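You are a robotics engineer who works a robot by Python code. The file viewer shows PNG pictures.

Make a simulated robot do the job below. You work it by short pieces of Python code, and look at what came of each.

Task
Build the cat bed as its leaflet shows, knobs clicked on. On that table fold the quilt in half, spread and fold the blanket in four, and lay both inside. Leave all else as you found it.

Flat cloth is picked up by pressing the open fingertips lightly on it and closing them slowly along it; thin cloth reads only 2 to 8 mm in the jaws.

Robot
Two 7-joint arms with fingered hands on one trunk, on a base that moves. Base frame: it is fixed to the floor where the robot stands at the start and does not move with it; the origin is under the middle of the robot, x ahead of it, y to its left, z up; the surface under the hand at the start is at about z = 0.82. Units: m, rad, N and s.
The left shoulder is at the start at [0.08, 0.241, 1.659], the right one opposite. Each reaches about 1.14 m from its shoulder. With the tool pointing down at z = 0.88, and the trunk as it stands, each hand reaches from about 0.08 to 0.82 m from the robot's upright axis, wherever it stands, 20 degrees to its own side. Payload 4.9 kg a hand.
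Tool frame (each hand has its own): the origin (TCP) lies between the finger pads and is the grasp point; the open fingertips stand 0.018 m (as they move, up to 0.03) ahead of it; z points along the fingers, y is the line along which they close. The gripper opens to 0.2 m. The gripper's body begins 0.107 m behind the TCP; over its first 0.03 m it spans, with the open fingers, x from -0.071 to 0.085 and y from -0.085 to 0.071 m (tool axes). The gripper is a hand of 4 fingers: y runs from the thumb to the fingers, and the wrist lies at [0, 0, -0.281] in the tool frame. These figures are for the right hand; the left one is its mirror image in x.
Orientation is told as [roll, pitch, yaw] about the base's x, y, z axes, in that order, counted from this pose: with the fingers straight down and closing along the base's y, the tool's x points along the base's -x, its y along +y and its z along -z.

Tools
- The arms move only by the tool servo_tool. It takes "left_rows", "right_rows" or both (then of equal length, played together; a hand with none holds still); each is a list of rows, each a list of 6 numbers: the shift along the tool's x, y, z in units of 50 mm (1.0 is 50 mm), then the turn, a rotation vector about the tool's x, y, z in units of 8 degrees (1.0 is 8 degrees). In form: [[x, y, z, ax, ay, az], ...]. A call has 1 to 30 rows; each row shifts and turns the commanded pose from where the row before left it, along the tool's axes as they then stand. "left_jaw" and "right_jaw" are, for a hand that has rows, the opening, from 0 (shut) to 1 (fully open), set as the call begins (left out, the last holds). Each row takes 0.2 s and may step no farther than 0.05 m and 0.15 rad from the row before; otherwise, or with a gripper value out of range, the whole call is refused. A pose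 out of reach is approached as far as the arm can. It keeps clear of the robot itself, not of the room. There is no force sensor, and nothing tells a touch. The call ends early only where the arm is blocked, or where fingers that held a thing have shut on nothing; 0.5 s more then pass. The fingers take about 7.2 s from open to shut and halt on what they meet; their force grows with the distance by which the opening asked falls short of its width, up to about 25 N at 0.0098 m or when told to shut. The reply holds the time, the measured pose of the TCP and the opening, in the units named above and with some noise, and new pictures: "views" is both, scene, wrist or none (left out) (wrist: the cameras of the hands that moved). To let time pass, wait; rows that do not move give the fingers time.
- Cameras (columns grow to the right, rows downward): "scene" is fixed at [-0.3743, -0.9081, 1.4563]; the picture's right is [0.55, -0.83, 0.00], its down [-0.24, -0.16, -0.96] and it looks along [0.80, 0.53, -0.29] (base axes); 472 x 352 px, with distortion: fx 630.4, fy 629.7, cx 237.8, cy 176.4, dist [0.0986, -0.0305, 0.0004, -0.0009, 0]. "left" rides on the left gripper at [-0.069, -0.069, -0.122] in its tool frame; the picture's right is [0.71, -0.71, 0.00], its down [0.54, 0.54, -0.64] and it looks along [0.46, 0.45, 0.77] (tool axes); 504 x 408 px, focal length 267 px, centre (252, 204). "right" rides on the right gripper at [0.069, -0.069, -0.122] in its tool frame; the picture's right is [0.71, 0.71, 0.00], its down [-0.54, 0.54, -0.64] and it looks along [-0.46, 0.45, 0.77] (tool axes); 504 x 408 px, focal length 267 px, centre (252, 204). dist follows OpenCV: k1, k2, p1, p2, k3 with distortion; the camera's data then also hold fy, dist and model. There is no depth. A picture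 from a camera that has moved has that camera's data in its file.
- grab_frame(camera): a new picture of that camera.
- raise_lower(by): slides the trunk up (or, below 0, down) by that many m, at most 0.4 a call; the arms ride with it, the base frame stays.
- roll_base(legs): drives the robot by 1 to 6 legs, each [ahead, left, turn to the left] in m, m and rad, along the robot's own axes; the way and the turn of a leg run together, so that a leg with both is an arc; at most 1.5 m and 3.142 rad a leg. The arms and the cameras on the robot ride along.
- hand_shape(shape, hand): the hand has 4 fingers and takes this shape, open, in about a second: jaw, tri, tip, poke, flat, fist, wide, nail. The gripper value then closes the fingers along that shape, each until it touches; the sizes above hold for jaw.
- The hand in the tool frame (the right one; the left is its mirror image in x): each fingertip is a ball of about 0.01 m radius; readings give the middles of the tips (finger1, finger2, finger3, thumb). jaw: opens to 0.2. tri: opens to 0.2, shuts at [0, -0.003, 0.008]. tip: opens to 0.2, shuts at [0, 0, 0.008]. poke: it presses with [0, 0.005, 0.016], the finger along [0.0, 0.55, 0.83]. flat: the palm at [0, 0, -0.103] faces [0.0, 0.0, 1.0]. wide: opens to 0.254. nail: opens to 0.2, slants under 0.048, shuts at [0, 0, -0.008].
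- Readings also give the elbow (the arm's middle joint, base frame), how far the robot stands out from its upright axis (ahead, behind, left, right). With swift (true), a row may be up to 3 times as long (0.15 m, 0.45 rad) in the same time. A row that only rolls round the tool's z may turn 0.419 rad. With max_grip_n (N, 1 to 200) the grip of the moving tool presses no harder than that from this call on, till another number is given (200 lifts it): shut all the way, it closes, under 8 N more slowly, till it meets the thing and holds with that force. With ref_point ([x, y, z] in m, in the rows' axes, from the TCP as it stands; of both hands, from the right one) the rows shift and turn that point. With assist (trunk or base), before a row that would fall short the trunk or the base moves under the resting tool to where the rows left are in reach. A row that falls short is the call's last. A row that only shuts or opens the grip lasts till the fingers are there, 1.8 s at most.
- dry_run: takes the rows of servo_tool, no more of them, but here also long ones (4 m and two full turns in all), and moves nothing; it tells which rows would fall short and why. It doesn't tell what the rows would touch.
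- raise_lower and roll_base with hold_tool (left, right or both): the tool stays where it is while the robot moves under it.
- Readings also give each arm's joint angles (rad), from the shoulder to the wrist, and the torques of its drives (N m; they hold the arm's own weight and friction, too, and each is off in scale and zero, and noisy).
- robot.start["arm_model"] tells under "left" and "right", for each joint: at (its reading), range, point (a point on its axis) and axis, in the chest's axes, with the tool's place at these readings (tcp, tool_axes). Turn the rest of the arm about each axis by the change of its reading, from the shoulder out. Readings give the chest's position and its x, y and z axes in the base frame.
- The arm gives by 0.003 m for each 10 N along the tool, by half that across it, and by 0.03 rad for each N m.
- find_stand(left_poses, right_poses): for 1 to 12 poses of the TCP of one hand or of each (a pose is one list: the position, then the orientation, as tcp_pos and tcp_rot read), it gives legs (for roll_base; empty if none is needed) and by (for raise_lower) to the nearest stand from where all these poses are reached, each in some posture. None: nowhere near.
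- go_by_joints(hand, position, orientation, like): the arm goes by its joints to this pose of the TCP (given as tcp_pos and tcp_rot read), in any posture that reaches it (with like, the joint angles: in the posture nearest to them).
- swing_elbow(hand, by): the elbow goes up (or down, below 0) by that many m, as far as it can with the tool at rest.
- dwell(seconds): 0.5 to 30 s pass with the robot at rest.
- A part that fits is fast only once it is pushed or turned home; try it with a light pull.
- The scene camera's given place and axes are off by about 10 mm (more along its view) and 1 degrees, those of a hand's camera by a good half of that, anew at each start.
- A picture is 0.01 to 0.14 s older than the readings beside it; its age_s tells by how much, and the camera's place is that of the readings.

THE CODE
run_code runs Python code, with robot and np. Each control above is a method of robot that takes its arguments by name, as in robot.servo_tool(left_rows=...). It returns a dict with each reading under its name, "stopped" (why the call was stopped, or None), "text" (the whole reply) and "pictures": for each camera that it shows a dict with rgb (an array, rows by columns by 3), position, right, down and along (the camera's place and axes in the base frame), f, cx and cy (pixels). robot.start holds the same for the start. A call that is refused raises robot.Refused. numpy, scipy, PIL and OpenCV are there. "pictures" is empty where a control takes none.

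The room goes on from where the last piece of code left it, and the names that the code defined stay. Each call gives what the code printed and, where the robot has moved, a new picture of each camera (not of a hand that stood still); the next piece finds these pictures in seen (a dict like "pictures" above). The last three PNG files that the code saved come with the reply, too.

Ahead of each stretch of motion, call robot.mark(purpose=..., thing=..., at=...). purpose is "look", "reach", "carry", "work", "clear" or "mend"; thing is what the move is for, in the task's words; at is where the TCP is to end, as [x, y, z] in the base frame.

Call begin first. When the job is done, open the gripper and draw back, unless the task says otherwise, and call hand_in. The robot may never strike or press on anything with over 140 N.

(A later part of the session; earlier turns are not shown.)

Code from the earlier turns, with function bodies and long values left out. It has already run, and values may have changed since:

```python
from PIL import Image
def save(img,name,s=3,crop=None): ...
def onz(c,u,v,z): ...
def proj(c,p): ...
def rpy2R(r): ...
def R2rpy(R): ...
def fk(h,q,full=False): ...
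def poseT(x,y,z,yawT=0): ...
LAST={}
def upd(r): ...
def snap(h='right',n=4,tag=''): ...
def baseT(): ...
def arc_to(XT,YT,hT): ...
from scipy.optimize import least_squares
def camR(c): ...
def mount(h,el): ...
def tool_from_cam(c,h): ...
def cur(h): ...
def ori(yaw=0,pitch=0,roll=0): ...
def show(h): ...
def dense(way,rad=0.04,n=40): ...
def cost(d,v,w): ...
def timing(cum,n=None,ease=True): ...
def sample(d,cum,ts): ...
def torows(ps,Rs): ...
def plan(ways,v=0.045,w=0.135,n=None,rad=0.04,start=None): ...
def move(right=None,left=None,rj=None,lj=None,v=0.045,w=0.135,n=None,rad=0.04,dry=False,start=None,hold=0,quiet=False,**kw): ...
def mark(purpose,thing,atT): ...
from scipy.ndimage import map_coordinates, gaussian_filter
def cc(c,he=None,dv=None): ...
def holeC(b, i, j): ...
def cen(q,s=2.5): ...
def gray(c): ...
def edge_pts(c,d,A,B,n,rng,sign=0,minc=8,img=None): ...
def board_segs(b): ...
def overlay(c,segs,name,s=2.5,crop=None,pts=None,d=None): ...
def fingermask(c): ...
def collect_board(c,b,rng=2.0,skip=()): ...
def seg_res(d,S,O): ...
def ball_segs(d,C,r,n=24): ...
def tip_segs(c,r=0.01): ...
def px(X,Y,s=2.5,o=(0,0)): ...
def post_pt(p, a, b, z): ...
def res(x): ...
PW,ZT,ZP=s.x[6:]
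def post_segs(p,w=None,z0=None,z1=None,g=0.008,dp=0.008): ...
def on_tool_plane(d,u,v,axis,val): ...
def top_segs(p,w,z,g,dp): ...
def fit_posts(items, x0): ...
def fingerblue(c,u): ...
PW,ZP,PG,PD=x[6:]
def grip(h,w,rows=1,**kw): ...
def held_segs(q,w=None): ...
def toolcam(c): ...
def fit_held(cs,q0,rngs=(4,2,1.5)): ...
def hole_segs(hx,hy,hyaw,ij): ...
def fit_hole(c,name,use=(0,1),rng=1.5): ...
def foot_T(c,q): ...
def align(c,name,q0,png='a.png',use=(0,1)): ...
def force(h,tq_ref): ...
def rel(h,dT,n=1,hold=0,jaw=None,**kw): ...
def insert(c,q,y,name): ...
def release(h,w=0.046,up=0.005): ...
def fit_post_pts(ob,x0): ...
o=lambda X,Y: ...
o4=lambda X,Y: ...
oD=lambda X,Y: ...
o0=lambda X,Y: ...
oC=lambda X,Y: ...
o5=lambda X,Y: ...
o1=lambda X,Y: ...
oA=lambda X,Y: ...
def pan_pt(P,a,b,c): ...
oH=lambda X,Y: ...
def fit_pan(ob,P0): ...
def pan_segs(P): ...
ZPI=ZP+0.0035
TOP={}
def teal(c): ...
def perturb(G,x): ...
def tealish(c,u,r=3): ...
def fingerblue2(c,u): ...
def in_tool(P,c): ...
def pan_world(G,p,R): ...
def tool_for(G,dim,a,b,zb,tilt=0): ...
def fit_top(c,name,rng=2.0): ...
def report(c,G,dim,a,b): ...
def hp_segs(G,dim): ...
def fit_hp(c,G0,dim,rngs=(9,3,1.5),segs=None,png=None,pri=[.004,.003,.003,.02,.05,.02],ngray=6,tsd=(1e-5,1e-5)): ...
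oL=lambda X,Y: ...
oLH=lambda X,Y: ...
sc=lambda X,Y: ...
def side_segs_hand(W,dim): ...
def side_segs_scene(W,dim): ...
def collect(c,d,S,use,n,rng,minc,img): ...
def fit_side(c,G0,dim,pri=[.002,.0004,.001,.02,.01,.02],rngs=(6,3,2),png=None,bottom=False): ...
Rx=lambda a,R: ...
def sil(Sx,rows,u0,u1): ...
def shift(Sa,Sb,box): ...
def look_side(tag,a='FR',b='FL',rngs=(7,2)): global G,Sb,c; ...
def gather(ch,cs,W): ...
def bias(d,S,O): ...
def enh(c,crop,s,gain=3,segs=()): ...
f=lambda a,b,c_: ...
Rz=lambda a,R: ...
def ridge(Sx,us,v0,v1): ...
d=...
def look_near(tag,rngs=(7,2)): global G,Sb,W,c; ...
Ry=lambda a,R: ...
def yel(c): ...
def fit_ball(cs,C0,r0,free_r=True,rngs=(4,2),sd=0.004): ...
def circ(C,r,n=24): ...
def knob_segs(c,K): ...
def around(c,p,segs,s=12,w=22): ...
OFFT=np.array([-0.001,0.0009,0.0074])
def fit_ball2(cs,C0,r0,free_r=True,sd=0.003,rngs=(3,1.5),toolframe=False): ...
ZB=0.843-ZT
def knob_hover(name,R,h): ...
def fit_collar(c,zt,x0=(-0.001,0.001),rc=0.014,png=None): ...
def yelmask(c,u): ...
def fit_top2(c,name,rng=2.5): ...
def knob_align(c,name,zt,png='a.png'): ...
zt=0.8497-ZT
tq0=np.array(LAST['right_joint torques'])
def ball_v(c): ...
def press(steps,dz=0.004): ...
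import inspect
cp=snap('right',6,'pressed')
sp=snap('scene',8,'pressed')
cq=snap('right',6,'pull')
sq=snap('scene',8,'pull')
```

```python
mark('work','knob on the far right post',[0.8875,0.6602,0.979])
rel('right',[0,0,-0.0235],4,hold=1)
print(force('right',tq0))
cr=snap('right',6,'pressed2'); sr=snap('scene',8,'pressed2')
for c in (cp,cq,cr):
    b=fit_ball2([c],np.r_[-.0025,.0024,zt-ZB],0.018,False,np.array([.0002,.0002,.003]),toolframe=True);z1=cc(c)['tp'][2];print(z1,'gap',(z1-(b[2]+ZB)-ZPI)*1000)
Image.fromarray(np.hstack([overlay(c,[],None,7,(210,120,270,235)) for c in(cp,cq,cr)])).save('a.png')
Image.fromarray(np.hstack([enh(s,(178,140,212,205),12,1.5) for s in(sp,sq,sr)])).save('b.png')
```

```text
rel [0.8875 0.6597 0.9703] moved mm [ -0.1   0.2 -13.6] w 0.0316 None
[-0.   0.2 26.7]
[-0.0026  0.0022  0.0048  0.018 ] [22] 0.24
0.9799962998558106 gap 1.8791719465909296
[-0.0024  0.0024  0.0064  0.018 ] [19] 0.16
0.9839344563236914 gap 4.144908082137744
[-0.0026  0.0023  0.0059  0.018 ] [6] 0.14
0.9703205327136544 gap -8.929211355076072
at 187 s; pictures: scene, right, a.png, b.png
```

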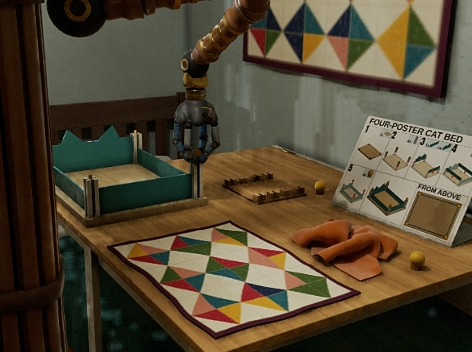

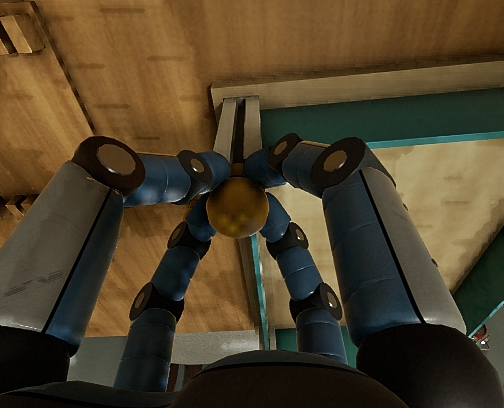

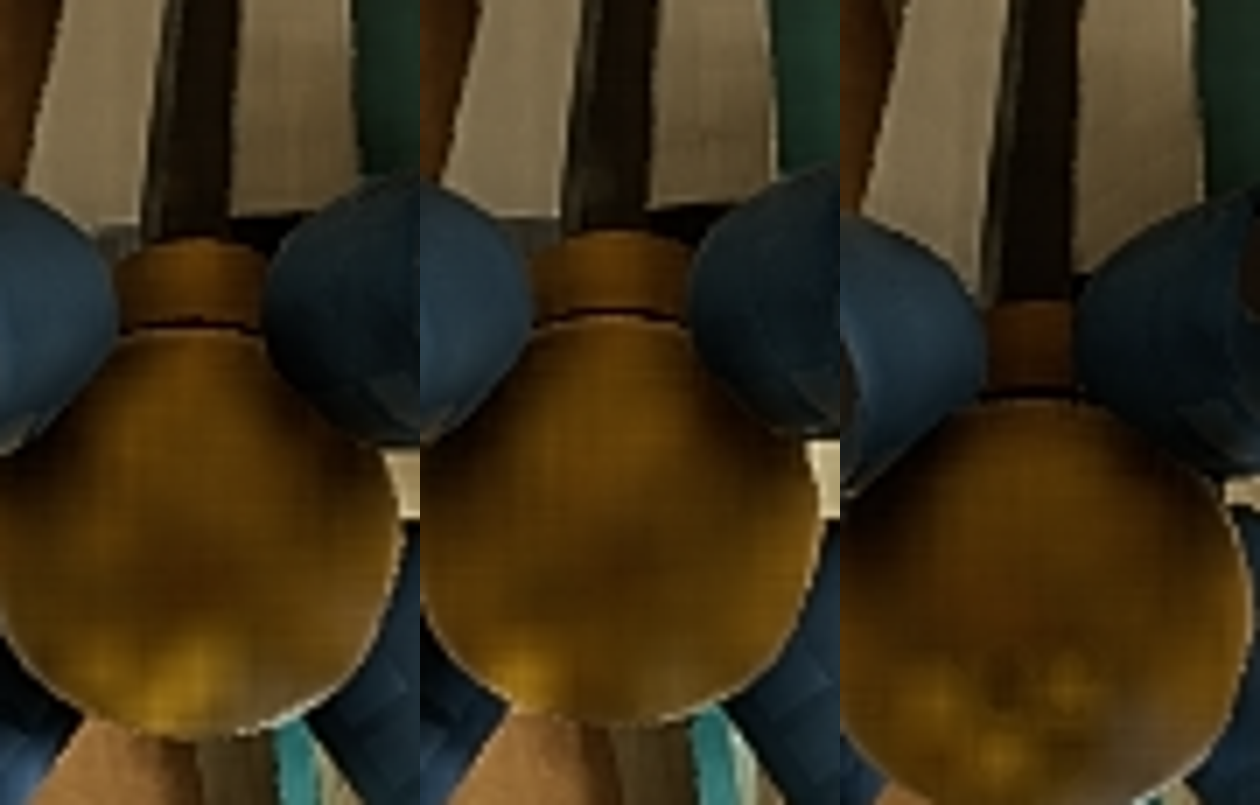

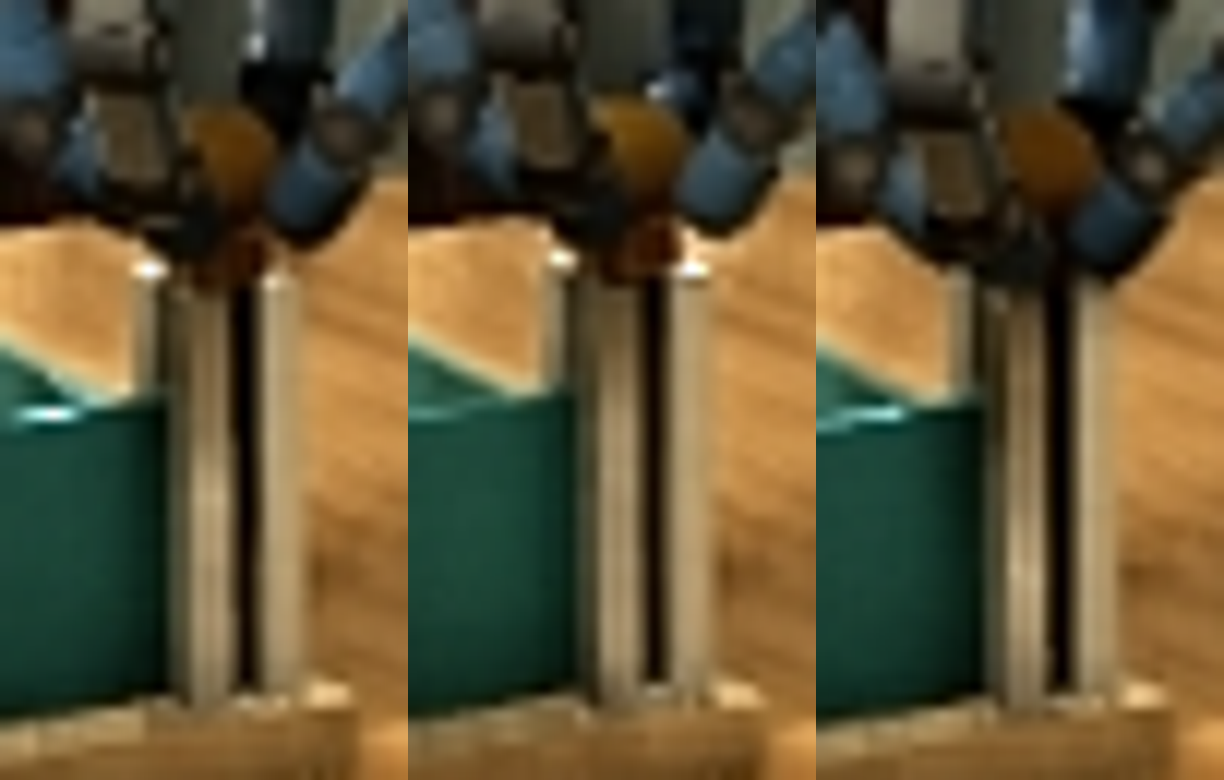

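```python
print(OFFT, ZB, zt)
K2=np.array([0.9615,0.7937,0.843]);R45=ori(45,0,0)
mark('clear','knob on the far right post',[0.8875,0.66,1.02])
rel('right',[0,0,0.009],1,hold=3,jaw=0.05)
p,R=cur('right')
way=[(np.r_[p[:2],1.025],None),(np.r_[0.955,0.75,1.02],R45),(np.r_[(K2-R45@OFFT)[:2],0.975],R45),(np.r_[(K2-R45@OFFT)[:2],0.915],R45)]
move(right=way,dry=True,rad=0.025)
```

```text
[-0.001   0.0009  0.0074] 0.022235941675337156 0.028935941675337196
rel [0.8874 0.66   0.9698] moved mm [-0.1  0.3 -0.5] w 0.0526 None
8 rows: every row is in reach
right fingertips at the last pose, as now bent (base frame): [[1.164, 0.335, 0.907], [1.183, 0.382, 0.907], [1.23, 0.361, 0.907], [1.209, 0.316, 0.907]]
at 188 s; pictures: scene, right
```

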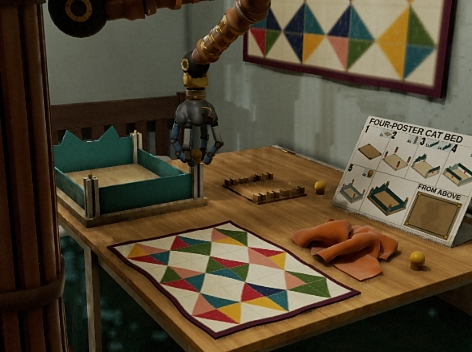

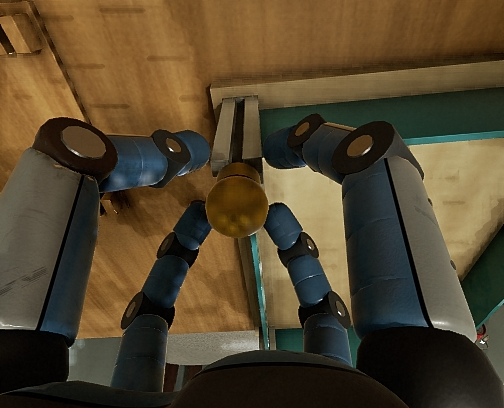

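```python
co=snap('right',6,'k1 released')
b=fit_ball2([co],np.r_[TOP['FR'][:2],ZPI+ZB],0.018,False,np.array([.002,.002,.003]))
Image.fromarray(np.hstack([overlay(co,[],None,8,(200,130,280,245)),overlay(co,post_segs(TOP['FR'],None,ZPI-.03,ZPI),None,8,(200,130,280,245))])).save('a.png')
mark('reach','second knob',way[-1][0])
move(right=way,rad=0.025)
c=snap('right',4,'k2');save(c['rgb'],'b.png',2.2)
print(proj(cc(c),K2))
```

```text
[0.8863 0.6593 0.9788 0.018 ] [23] 0.24
right T [0.9614 0.7926 0.9148] rpy [ 0.19 -0.16 45.13] w 0.0507 q [1.278, 1.651, -2.154, 1.688, 1.587, -0.977, -0.759] elb [0.92 0.44 1.42]
   rows 8 err mm [-0.   0.2 -0.2] deg [0.25 0.02 0.13] t 190.2
[239.4420085  140.65462403]
at 190 s; pictures: scene, right, a.png, b.png
```

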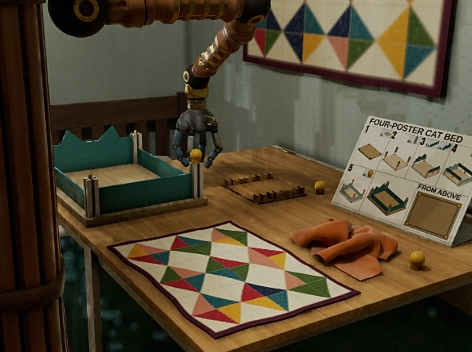

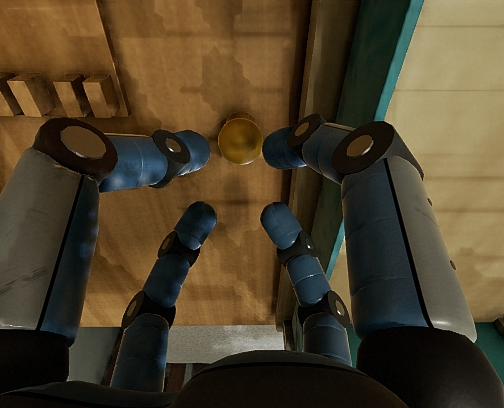

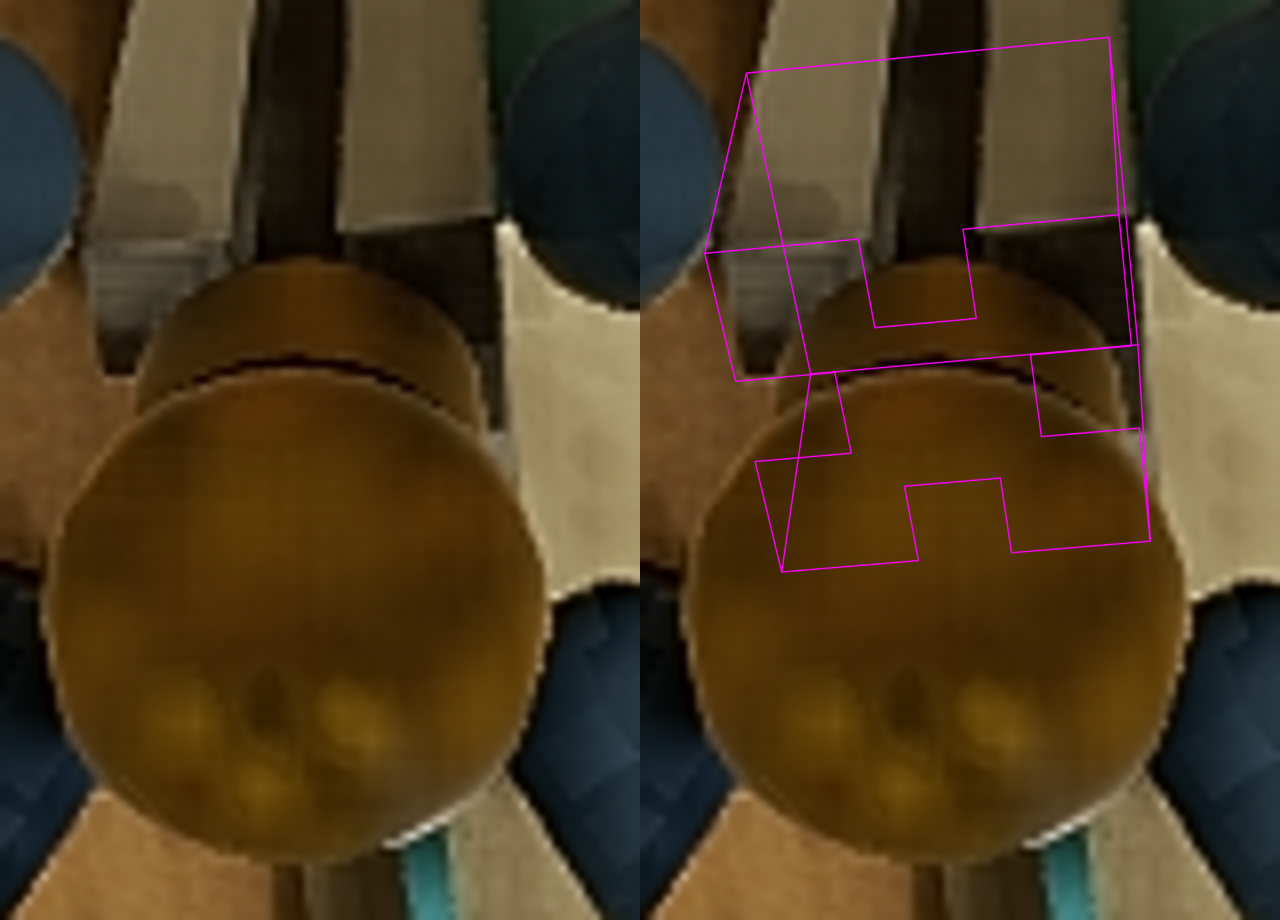

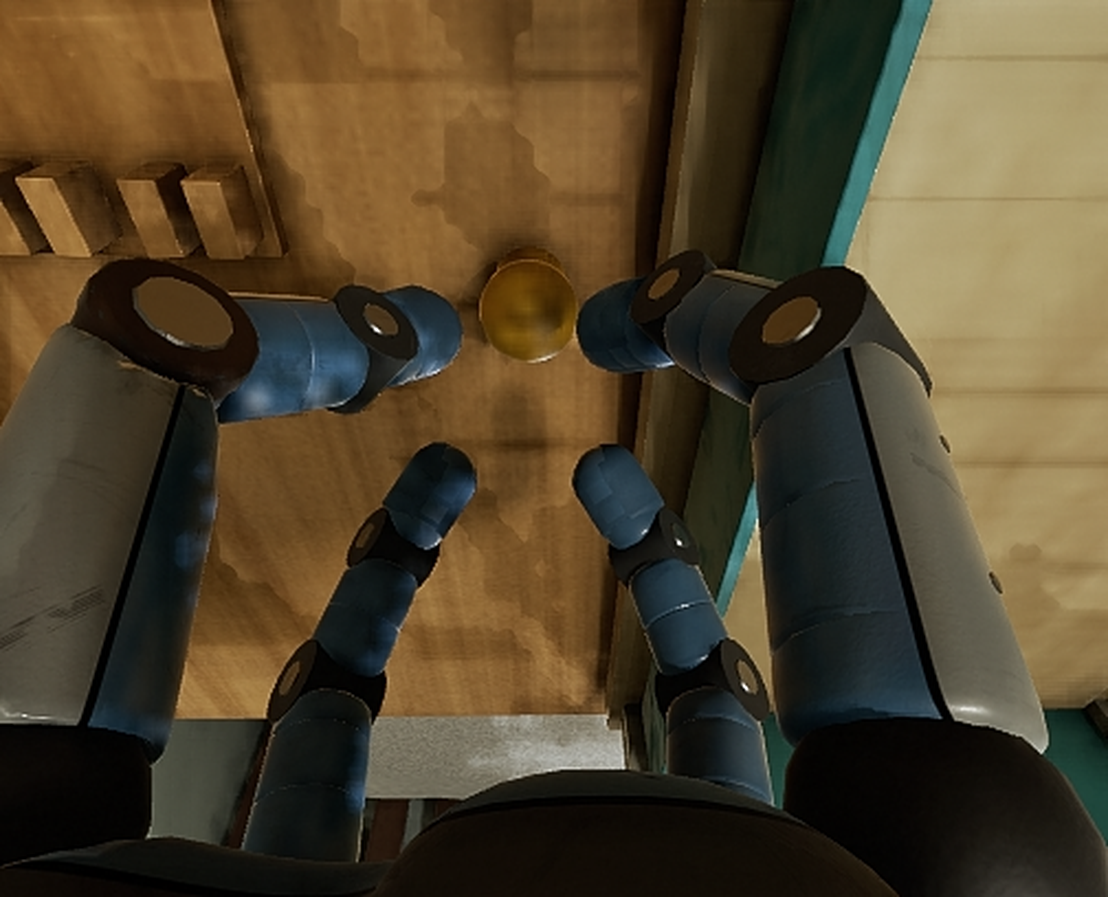

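```python
b=fit_ball2([c],K2,0.018,False,np.array([.004,.004,.0003]))
K2=b[:3].copy();ck2a=c
g=K2-R45@OFFT;print(g,PW,PG,PD)
Image.fromarray(overlay(c,ball_segs(cc(c),b[:3],b[3]),None,8,(200,100,280,180))).save('a.png')
```

```text
[0.9606 0.7928 0.8457 0.018 ] [36] 0.19
[0.96055346 0.79149852 0.85313449] 0.03165553741628716 0.008345164796518239 0.007752082079527654
at 190 s; pictures: a.png
```

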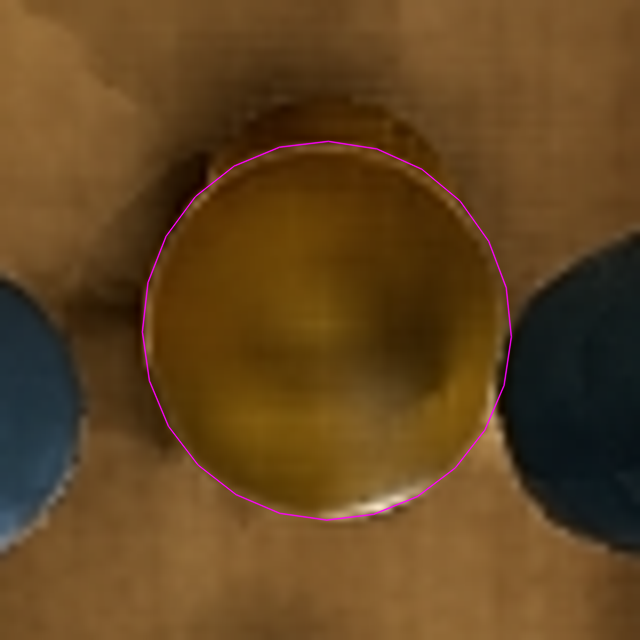

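```python
g=np.array([0.9606,0.7920,0.8535])
mark('reach','second knob',g)
move(right=[(g,R45)],v=0.025,rj=0.046)
ck2b=snap('right',6,'k2 low')
b=fit_ball2([ck2a,ck2b],K2,0.018,True,np.array([.004,.004,.004]))
b1=fit_ball2([ck2b],b[:3],b[3],False,np.array([.004,.004,.004]))
Image.fromarray(overlay(ck2b,ball_segs(cc(ck2b),b[:3],b[3])+circ([b[0],b[1],ZT],0.0135),None,8,(195,120,285,240))).save('a.png')
```

```text
right T [0.9613 0.7914 0.8534] rpy [-0.11 -0.01 45.1 ] w 0.0452 q [1.241, 1.562, -2.211, 1.606, 1.527, -0.929, -0.756] elb [0.92 0.46 1.38]
   rows 4 err mm [ 0.7 -0.6 -0.1] deg [-0.07 -0.09  0.1 ] t 191.5
[0.9611 0.7955 0.8404 0.0184] [35, 47] 0.24
[0.9612 0.7957 0.8402 0.0184] [47] 0.23
at 191 s; pictures: scene, right, a.png
```

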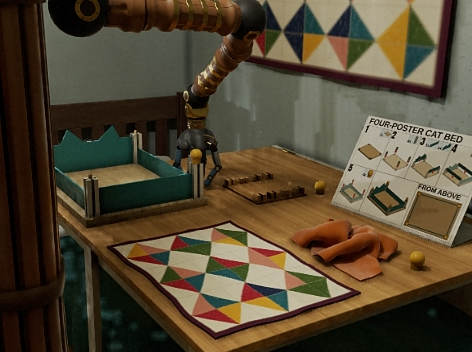

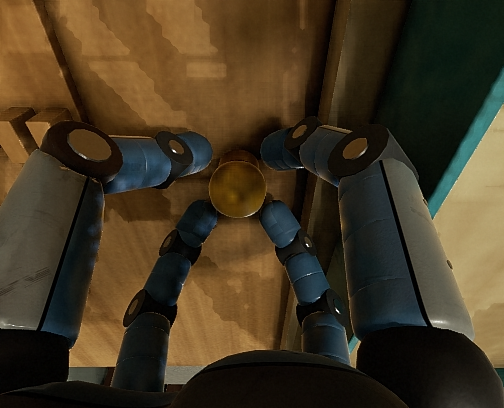

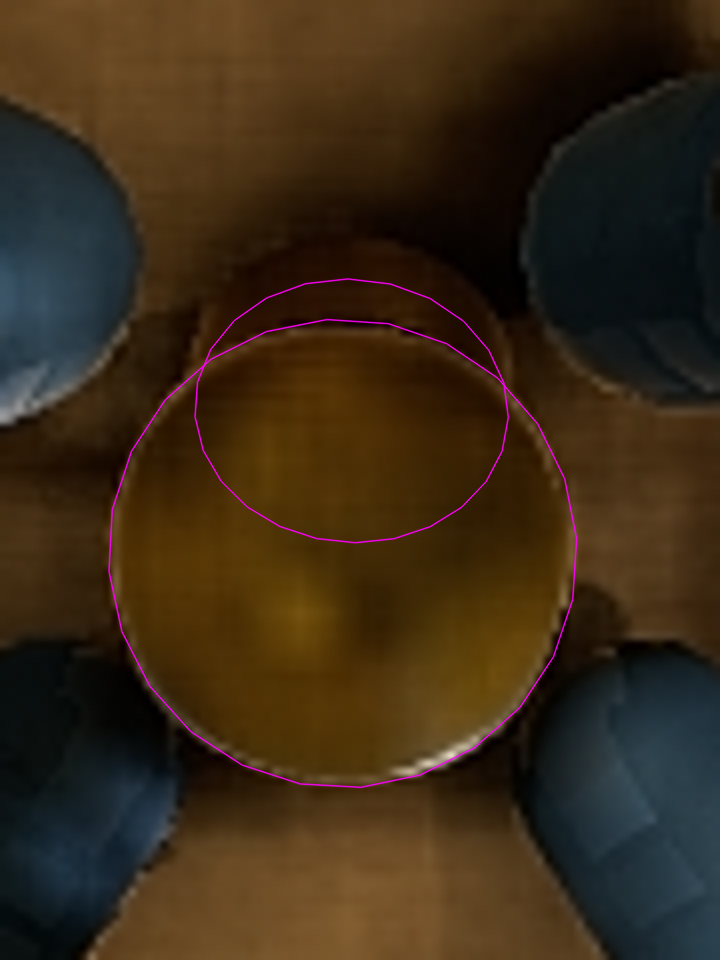

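```python
def kfit(c,colpts,x0,free,sd):
    "x = X,Y,zbase,rball,zb,rcollar; colpts: picked pixels on the collar's lower rim"
    d=cc(c);x=np.array(x0,float);img=gaussian_filter(np.asarray(c['rgb'],float)[...,0],.4)
    ctr=lambda y:np.r_[y[:2],y[2]+y[4]]
    for rng in (4,1.5):
        O=[];u0=proj(d,ctr(x))
        for i,(A,B) in enumerate(ball_segs(d,ctr(x),x[3],48)):
            u=proj(d,np.array([A,B]));tg=u[1]-u[0];sg=1 if np.array([-tg[1],tg[0]])@(u0-u[0])>0 else -1
            O+=[(i,.3+.4*t,u) for t,u in edge_pts(c,d,A+(B-A)*.3,A+(B-A)*.7,2,rng,sg,4,img)[:1] if not fingerblue(c,u)]
        def f(z):
            y=x.copy();y[free]=z
            P=np.array([onz(d,u,y[2]) for u in colpts])
            return np.r_[seg_res(d,ball_segs(d,ctr(y),y[3],48),O)/.3,(np.linalg.norm(P[:,:2]-y[:2],axis=1)-y[5])/.00015,(y-x0)[free]/np.array(sd)]
        s=least_squares(f,x[free],loss='cauchy',x_scale=.001);x[free]=s.x
    return x
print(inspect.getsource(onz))
f8=lambda pts,o:np.array(pts)/8+np.array(o)-0.5
col2=f8([(200,322),(235,280),(290,248),(350,238),(410,247),(465,280),(502,325)],(195,120))
x2=kfit(ck2b,col2,[0.9612,0.7935,ZT,0.018,0.023,0.0138],[0,1,3,4,5],[.004,.004,.002,.005,.002]);print(x2.round(4))
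col1=f8([(148,350),(185,302),(240,268),(305,256),(370,265),(425,295),(468,345)],(200,130))
x1=kfit(co,col1,np.r_[TOP['FR'][:2],ZPI+.002,x2[3:]],[0,1,2],[.004,.004,.005]);print(x1.round(4))
Image.fromarray(np.hstack([overlay(ck2b,ball_segs(cc(ck2b),np.r_[x2[:2],x2[2]+x2[4]],x2[3])+circ(x2[:3],x2[5]),None,7,(195,125,285,245),col2),overlay(co,ball_segs(cc(co),np.r_[x1[:2],x1[2]+x1[4]],x1[3])+circ(x1[:3],x1[5]),None,7,(195,125,285,245),col1)])).save('a.png')
d=cc(co);pp=f8([(86,246),(222,240),(340,234),(497,214)],(200,130))
for z in (0.949,0.951,0.953,0.955):
    P=np.array([onz(d,u,z) for u in pp]);print(z,P[:,:2].round(4).tolist(),'width',np.linalg.norm(P[0]-P[3]).round(4),'centre',((P[0]+P[3])/2+[0,PW/2,0]).round(4))
```

```text
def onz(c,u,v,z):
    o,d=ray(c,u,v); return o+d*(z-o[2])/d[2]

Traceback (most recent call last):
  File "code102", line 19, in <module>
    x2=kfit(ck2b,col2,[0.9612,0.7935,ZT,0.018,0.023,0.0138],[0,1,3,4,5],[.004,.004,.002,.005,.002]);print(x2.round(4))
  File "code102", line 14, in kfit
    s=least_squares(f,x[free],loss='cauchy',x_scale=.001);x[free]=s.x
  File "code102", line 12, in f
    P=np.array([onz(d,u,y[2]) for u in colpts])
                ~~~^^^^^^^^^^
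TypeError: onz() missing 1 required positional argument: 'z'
at 191 s; pictures: none, as the robot has not moved
```

```python
def kfit(c,colpts,x0,free,sd):
    "x = X,Y,zbase,rball,zb,rcollar; colpts: picked pixels on the collar's lower rim"
    d=cc(c);x=np.array(x0,float);img=gaussian_filter(np.asarray(c['rgb'],float)[...,0],.4)
    ctr=lambda y:np.r_[y[:2],y[2]+y[4]]
    for rng in (5,1.5):
        O=[];u0=proj(d,ctr(x))
        for i,(A,B) in enumerate(ball_segs(d,ctr(x),x[3],48)):
            u=proj(d,np.array([A,B]));tg=u[1]-u[0];sg=1 if np.array([-tg[1],tg[0]])@(u0-u[0])>0 else -1
            O+=[(i,.3+.4*t,u) for t,u in edge_pts(c,d,A+(B-A)*.3,A+(B-A)*.7,2,rng,sg,4,img)[:1] if not fingerblue(c,u)]
        def f(z):
            y=x.copy();y[free]=z
            P=np.array([onz(d,*u,y[2]) for u in colpts])
            return np.r_[seg_res(d,ball_segs(d,ctr(y),y[3],48),O)/.3,(np.linalg.norm(P[:,:2]-y[:2],axis=1)-y[5])/.00015,(y-x0)[free]/np.array(sd)]
        s=least_squares(f,x[free],loss='soft_l1',x_scale=.001);x[free]=s.x
    return x
x2=kfit(ck2b,col2,[0.9612,0.7935,ZT,0.018,0.023,0.0138],[0,1,3,4,5],[.004,.004,.002,.005,.002]);print(x2.round(4))
col1=f8([(148,350),(185,302),(240,268),(305,256),(370,265),(425,295),(468,345)],(200,130))
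x1=kfit(co,col1,np.r_[0.8863,0.6593,ZPI+.003,x2[3:]],[0,1,2],[.004,.004,.005]);print(x1.round(4))
Image.fromarray(np.hstack([overlay(ck2b,ball_segs(cc(ck2b),np.r_[x2[:2],x2[2]+x2[4]],x2[3])+circ(x2[:3],x2[5]),None,7,(195,125,285,245),col2),overlay(co,ball_segs(cc(co),np.r_[x1[:2],x1[2]+x1[4]],x1[3])+circ(x1[:3],x1[5]),None,7,(195,125,285,245),col1)])).save('a.png')
d=cc(co);pp=f8([(86,246),(222,240),(340,234),(497,214)],(200,130))
for z in (0.949,0.951,0.953,0.955):
    P=np.array([onz(d,*u,z) for u in pp]);print(z,P[:,:2].round(4).tolist(),'width',np.linalg.norm(P[0]-P[3]).round(4),'centre',((P[0]+P[3])/2+[0,PW/2,0]).round(4))
```

```text
[0.961  0.7922 0.8208 0.0178 0.0242 0.0139]
[0.8864 0.6592 0.9552 0.0178 0.0242 0.0139]
0.949 [[0.9027, 0.6466], [0.8922, 0.6469], [0.8831, 0.6472], [0.8709, 0.6465]] width 0.0318 centre [0.8868 0.6624 0.949 ]
0.951 [[0.9023, 0.6454], [0.8919, 0.6458], [0.8829, 0.646], [0.8709, 0.6453]] width 0.0313 centre [0.8866 0.6612 0.951 ]
0.953 [[0.9018, 0.6442], [0.8916, 0.6446], [0.8827, 0.6449], [0.8709, 0.6442]] width 0.0309 centre [0.8864 0.66   0.953 ]
0.955 [[0.9014, 0.6431], [0.8913, 0.6434], [0.8826, 0.6437], [0.871, 0.643]] width 0.0304 centre [0.8862 0.6589 0.955 ]
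at 191 s; pictures: a.png
```

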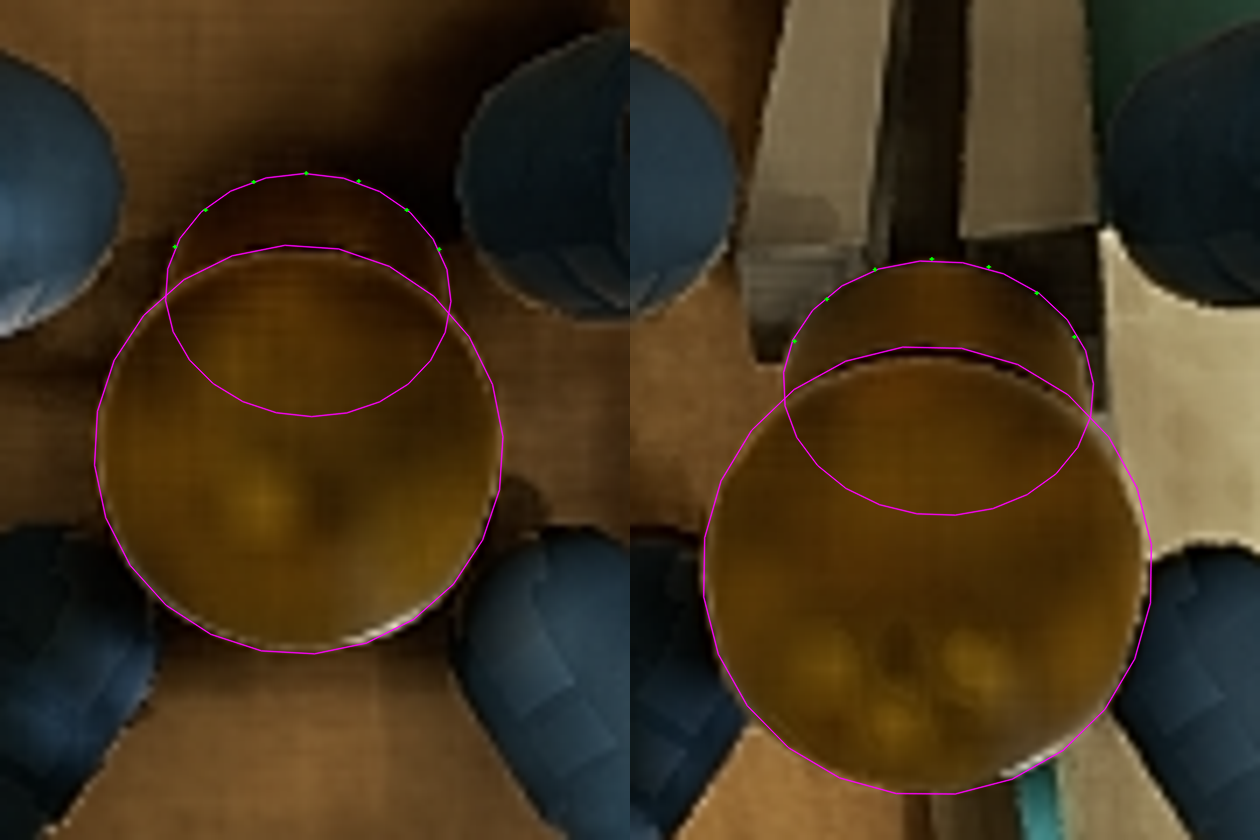

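```python
RB,ZB2,RC=x2[3:]
grip('right',0)
cg=snap('right',6,'k2 held')
bt=fit_ball2([cg],np.r_[-.001,.001,0.0084],RB,False,np.array([.003,.003,.003]),toolframe=True)
Image.fromarray(overlay(cg,ball_segs(toolcam(cg),bt[:3],RB),None,8,(195,120,285,240),None,toolcam(cg))).save('a.png')
p,R=cur('right');print(p,(p+R@bt[:3]).round(4))
tgt=np.r_[TOP['FL'][:2],0.953+0.017+ZB2]-R@np.array([-.001,.001,0.0084])
way=[(np.r_[p[:2],0.96],None),(np.r_[0.95,0.92,1.03],None),(np.r_[tgt[:2],1.03],None),(tgt,R45)]
move(right=way,dry=True,rad=0.04)
```

```text
grip right 0.0304 [[0.0235, -0.0001, 0.0077], [-0.0004, 0.0263, 0.007], [-0.024, -0.0011, 0.0079], [-0.0001, -0.022, 0.0069]] None t 193.4
[-0.0004  0.002   0.0079  0.0178] [24] 0.19
[0.9612445  0.79189957 0.85440476] [0.9602 0.7936 0.8465]
13 rows: every row is in reach
right fingertips at the last pose, as now bent (base frame): [[1.228, 0.661, 0.995], [1.241, 0.694, 0.995], [1.273, 0.679, 0.994], [1.259, 0.649, 0.995]]
at 193 s; pictures: scene, right, a.png
```

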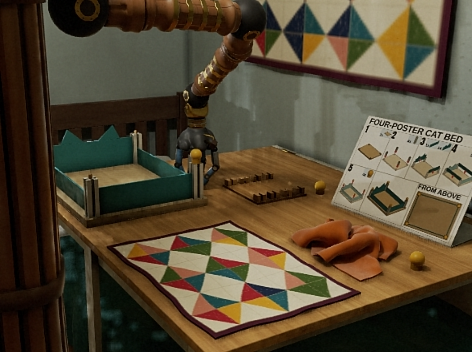

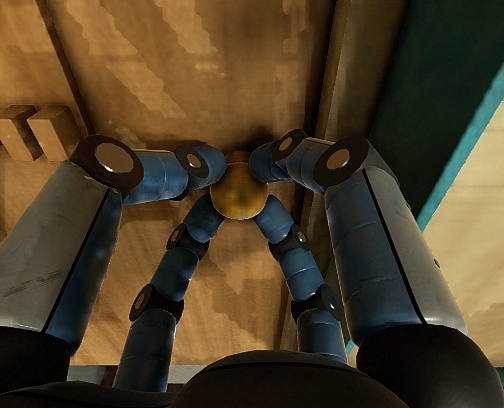

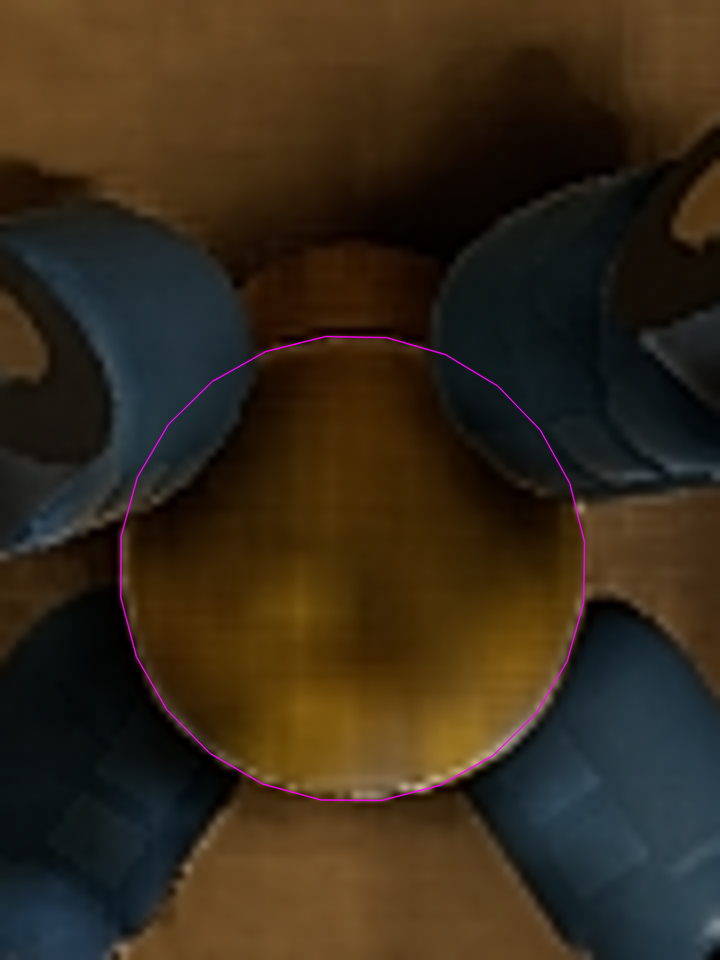

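```python
BT=np.array([-0.0003,0.0021,0.008])
tgt=np.r_[TOP['FL'][:2],0.953+0.016+ZB2]-R45@BT
way=[(np.r_[p[:2],0.96],None),(np.r_[0.95,0.92,1.03],None),(np.r_[tgt[:2],1.035],None),(tgt,R45)]
mark('carry','second knob to the far left post',tgt)
move(right=way,rad=0.04)
c=snap('right',6,'k2 hover');tq0=np.array(LAST['right_joint torques'])
bt=fit_ball2([c],BT,RB,False,np.array([.003,.003,.003]),toolframe=True)
x,O2=fit_top2(c,'FL');d=cc(c);w=d['tp']+d['tR']@bt[:3];print('ball',w.round(4),'ball-post mm',((w-np.r_[x[:2],ZPI])*1000).round(2))
Image.fromarray(np.hstack([overlay(c,circ(w-[0,0,ZB2],RC),None,7,(190,100,290,240)),overlay(c,post_segs(x,None,ZPI-.03,ZPI),None,7,(190,100,290,240),[o[2] for o in O2])])).save('a.png')
```

```text
right T [0.8865 1.1099 1.0007] rpy [-0.1   0.13 44.63] w 0.0304 q [0.635, 1.6, -1.979, 1.004, 1.824, -1.244, -0.812] elb [0.83 0.71 1.4 ]
   rows 13 err mm [ 1.6  0.7 -0.4] deg [-0.16  0.02 -0.37] t 196.6
[0.     0.001  0.006  0.0178] [17] 0.23
FL [0.884  1.112  0.0264] moved mm [0.33 1.01] 22
ball [0.8858 1.1106 0.9947] ball-post mm [ 1.78 -1.37 43.57]
at 197 s; pictures: scene, right, a.png
```

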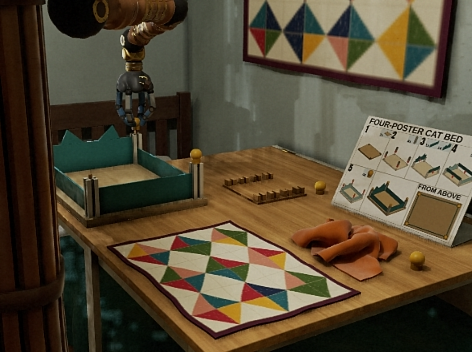

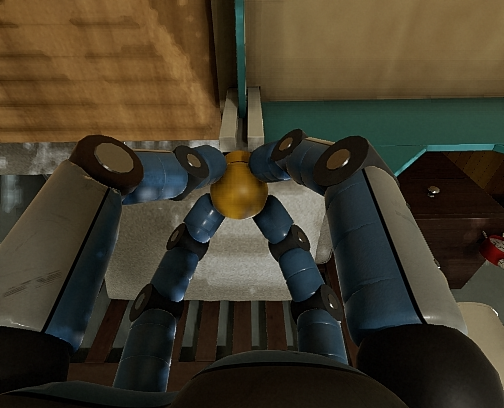

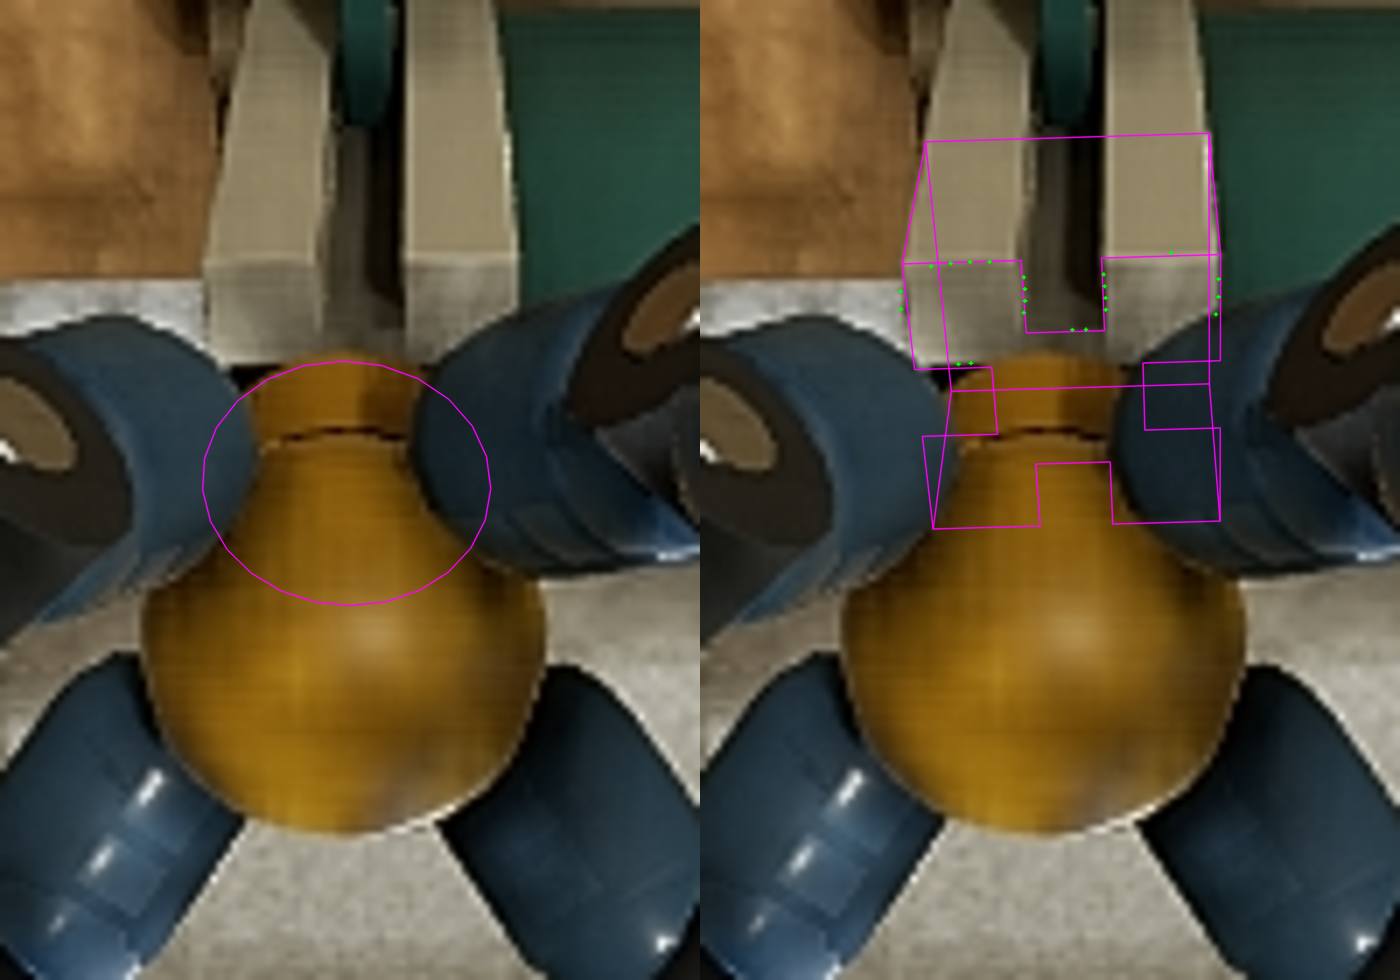

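```python
def relw(h,steps,hold=0,jaw=None,**kw):
    "several shifts of the commanded pose in one call (table frame), one row each"
    p,R=cur(h);rows=[list(map(float,np.r_[R.T@np.array(s)/0.05,0,0,0])) for s in steps]+[[0.]*6]*hold;a={h+'_rows':rows}
    if jaw is not None: a[h+'_jaw']=float(jaw/0.2)
    r=upd(robot.servo_tool(**a,**kw));p2,_=cur(h);print('relw',p2.round(4),'moved mm',((p2-p)*1000).round(1),'w',r[h+'_gripper_width'],r['stopped']);return r
def kstate(tag=''):
    F=force('right',tq0);c=snap('right',4,tag);d=cc(c)
    b=fit_ball2([c],BT,RB,False,np.array([.00005,.00005,.003]),toolframe=True);zb=(d['tp']+d['tR']@b[:3])[2]-ZB2
    print('   F',F,'knob base z',round(zb,4));return c,F,zb
mark('work','second knob on the far left post',tgt-[0,0,0.016])
relw('right',[[-0.0012,0,-0.002],[0,0,-0.004],[0,0,-0.004],[0,0,-0.003]])
L=[kstate()]
if L[-1][1][2]<8:
  for i in range(3):
    relw('right',[[0,0,-0.002]]*2);L.append(kstate())
Image.fromarray(np.hstack([overlay(l[0],[],None,5,(205,110,275,235)) for l in L])).save('a.png')
```

```text
relw [0.8858 1.1096 0.9875] moved mm [ -0.7  -0.3 -13.2] w 0.0304 None
[-0.0003  0.0021  0.0074  0.0178] [17] 0.15
   F [-0.5  0.2  1.2] knob base z 0.9559
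relw [0.8858 1.11   0.9865] moved mm [ 0.   0.4 -1. ] w 0.0304 None
[-0.0003  0.0021  0.0072  0.0178] [14] 0.16
   F [ 0.2 -2.2  6. ] knob base z 0.9551
relw [0.8861 1.1102 0.9861] moved mm [ 0.2  0.2 -0.3] w 0.0304 None
[-0.0003  0.0021  0.0067  0.0178] [16] 0.19
   F [ 0.2 -2.  12.3] knob base z 0.9553
relw [0.8863 1.1107 0.9849] moved mm [ 0.2  0.5 -1.3] w 0.0304 None
[-0.0003  0.0021  0.0067  0.0178] [17] 0.12
   F [-1.2 -4.2 20.1] knob base z 0.954
at 200 s; pictures: scene, right, a.png
```

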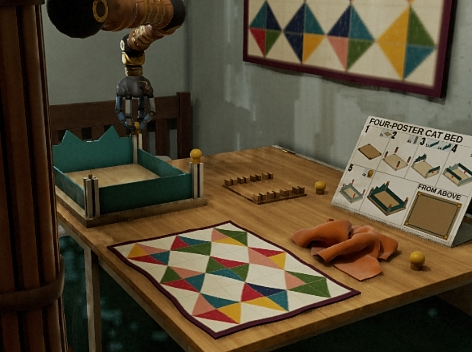

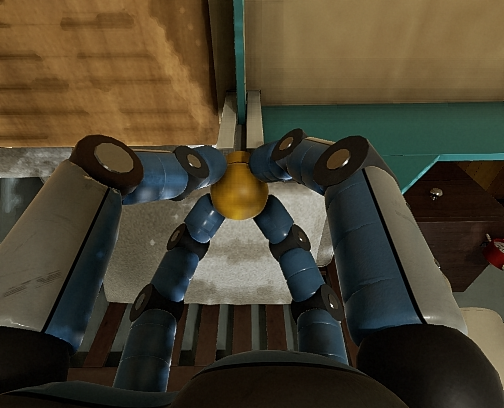

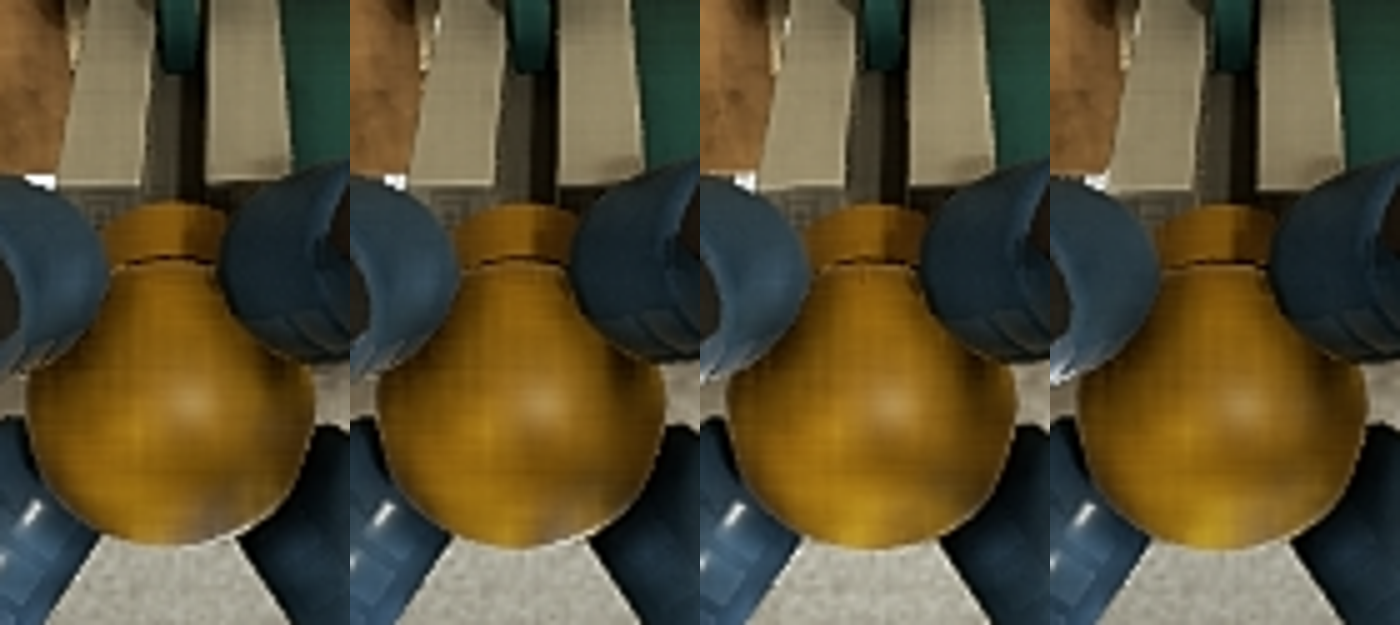

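```python
for i in range(2):
    relw('right',[[0,0,-0.002]]*2);L.append(kstate())
Image.fromarray(np.hstack([overlay(l[0],[],None,6,(210,130,270,180)) for l in L[2:]])).save('a.png')
```

```text
relw [0.886  1.1108 0.9846] moved mm [-0.2  0.1 -0.2] w 0.0308 None
[-0.0003  0.0021  0.0064  0.0178] [16] 0.12
   F [-1.8 -3.2 24.3] knob base z 0.954
relw [0.8861 1.1107 0.9842] moved mm [ 0.  -0.1 -0.4] w 0.0308 None
[-0.0003  0.0021  0.0061  0.0178] [16] 0.26
   F [-1.4 -3.9 32.8] knob base z 0.954
at 201 s; pictures: scene, a.png
```

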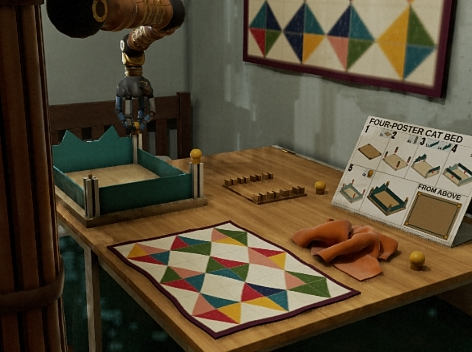

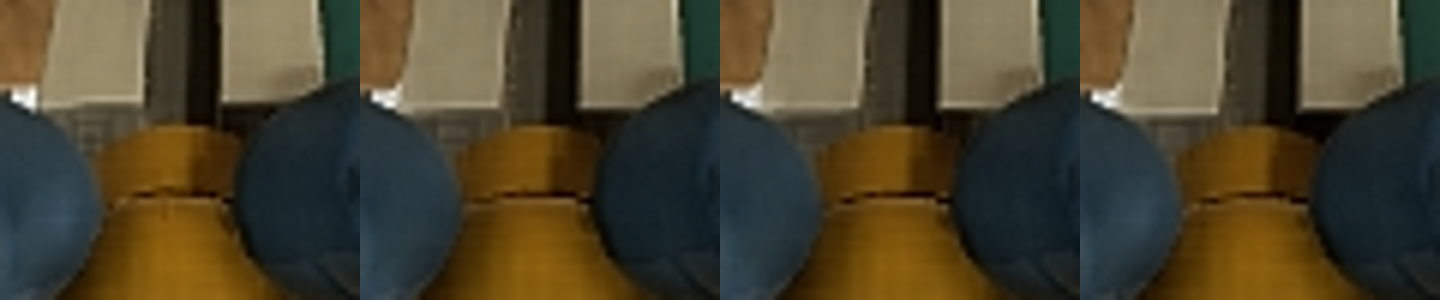

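```python
s0=snap('scene',8,'k2 pressed')
relw('right',[[0,0,0.008],[0,0,0.008],[0,0,0.006]]);L.append(kstate());s1=snap('scene',8,'k2 pulled')
Image.fromarray(np.hstack([overlay(l[0],[],None,7,(205,80,275,190)) for l in L[-2:]])).save('a.png')
Image.fromarray(np.hstack([enh(s,(120,110,155,170),14,1.5) for s in(s0,s1)])).save('b.png')
```

```text
relw [0.8856 1.1099 0.9891] moved mm [-0.5 -0.8  4.9] w 0.0304 None
[-0.0003  0.0021  0.0077  0.0178] [15] 0.05
   F [ 0.6  0.3 -1.9] knob base z 0.9572
at 202 s; pictures: scene, right, a.png, b.png
```

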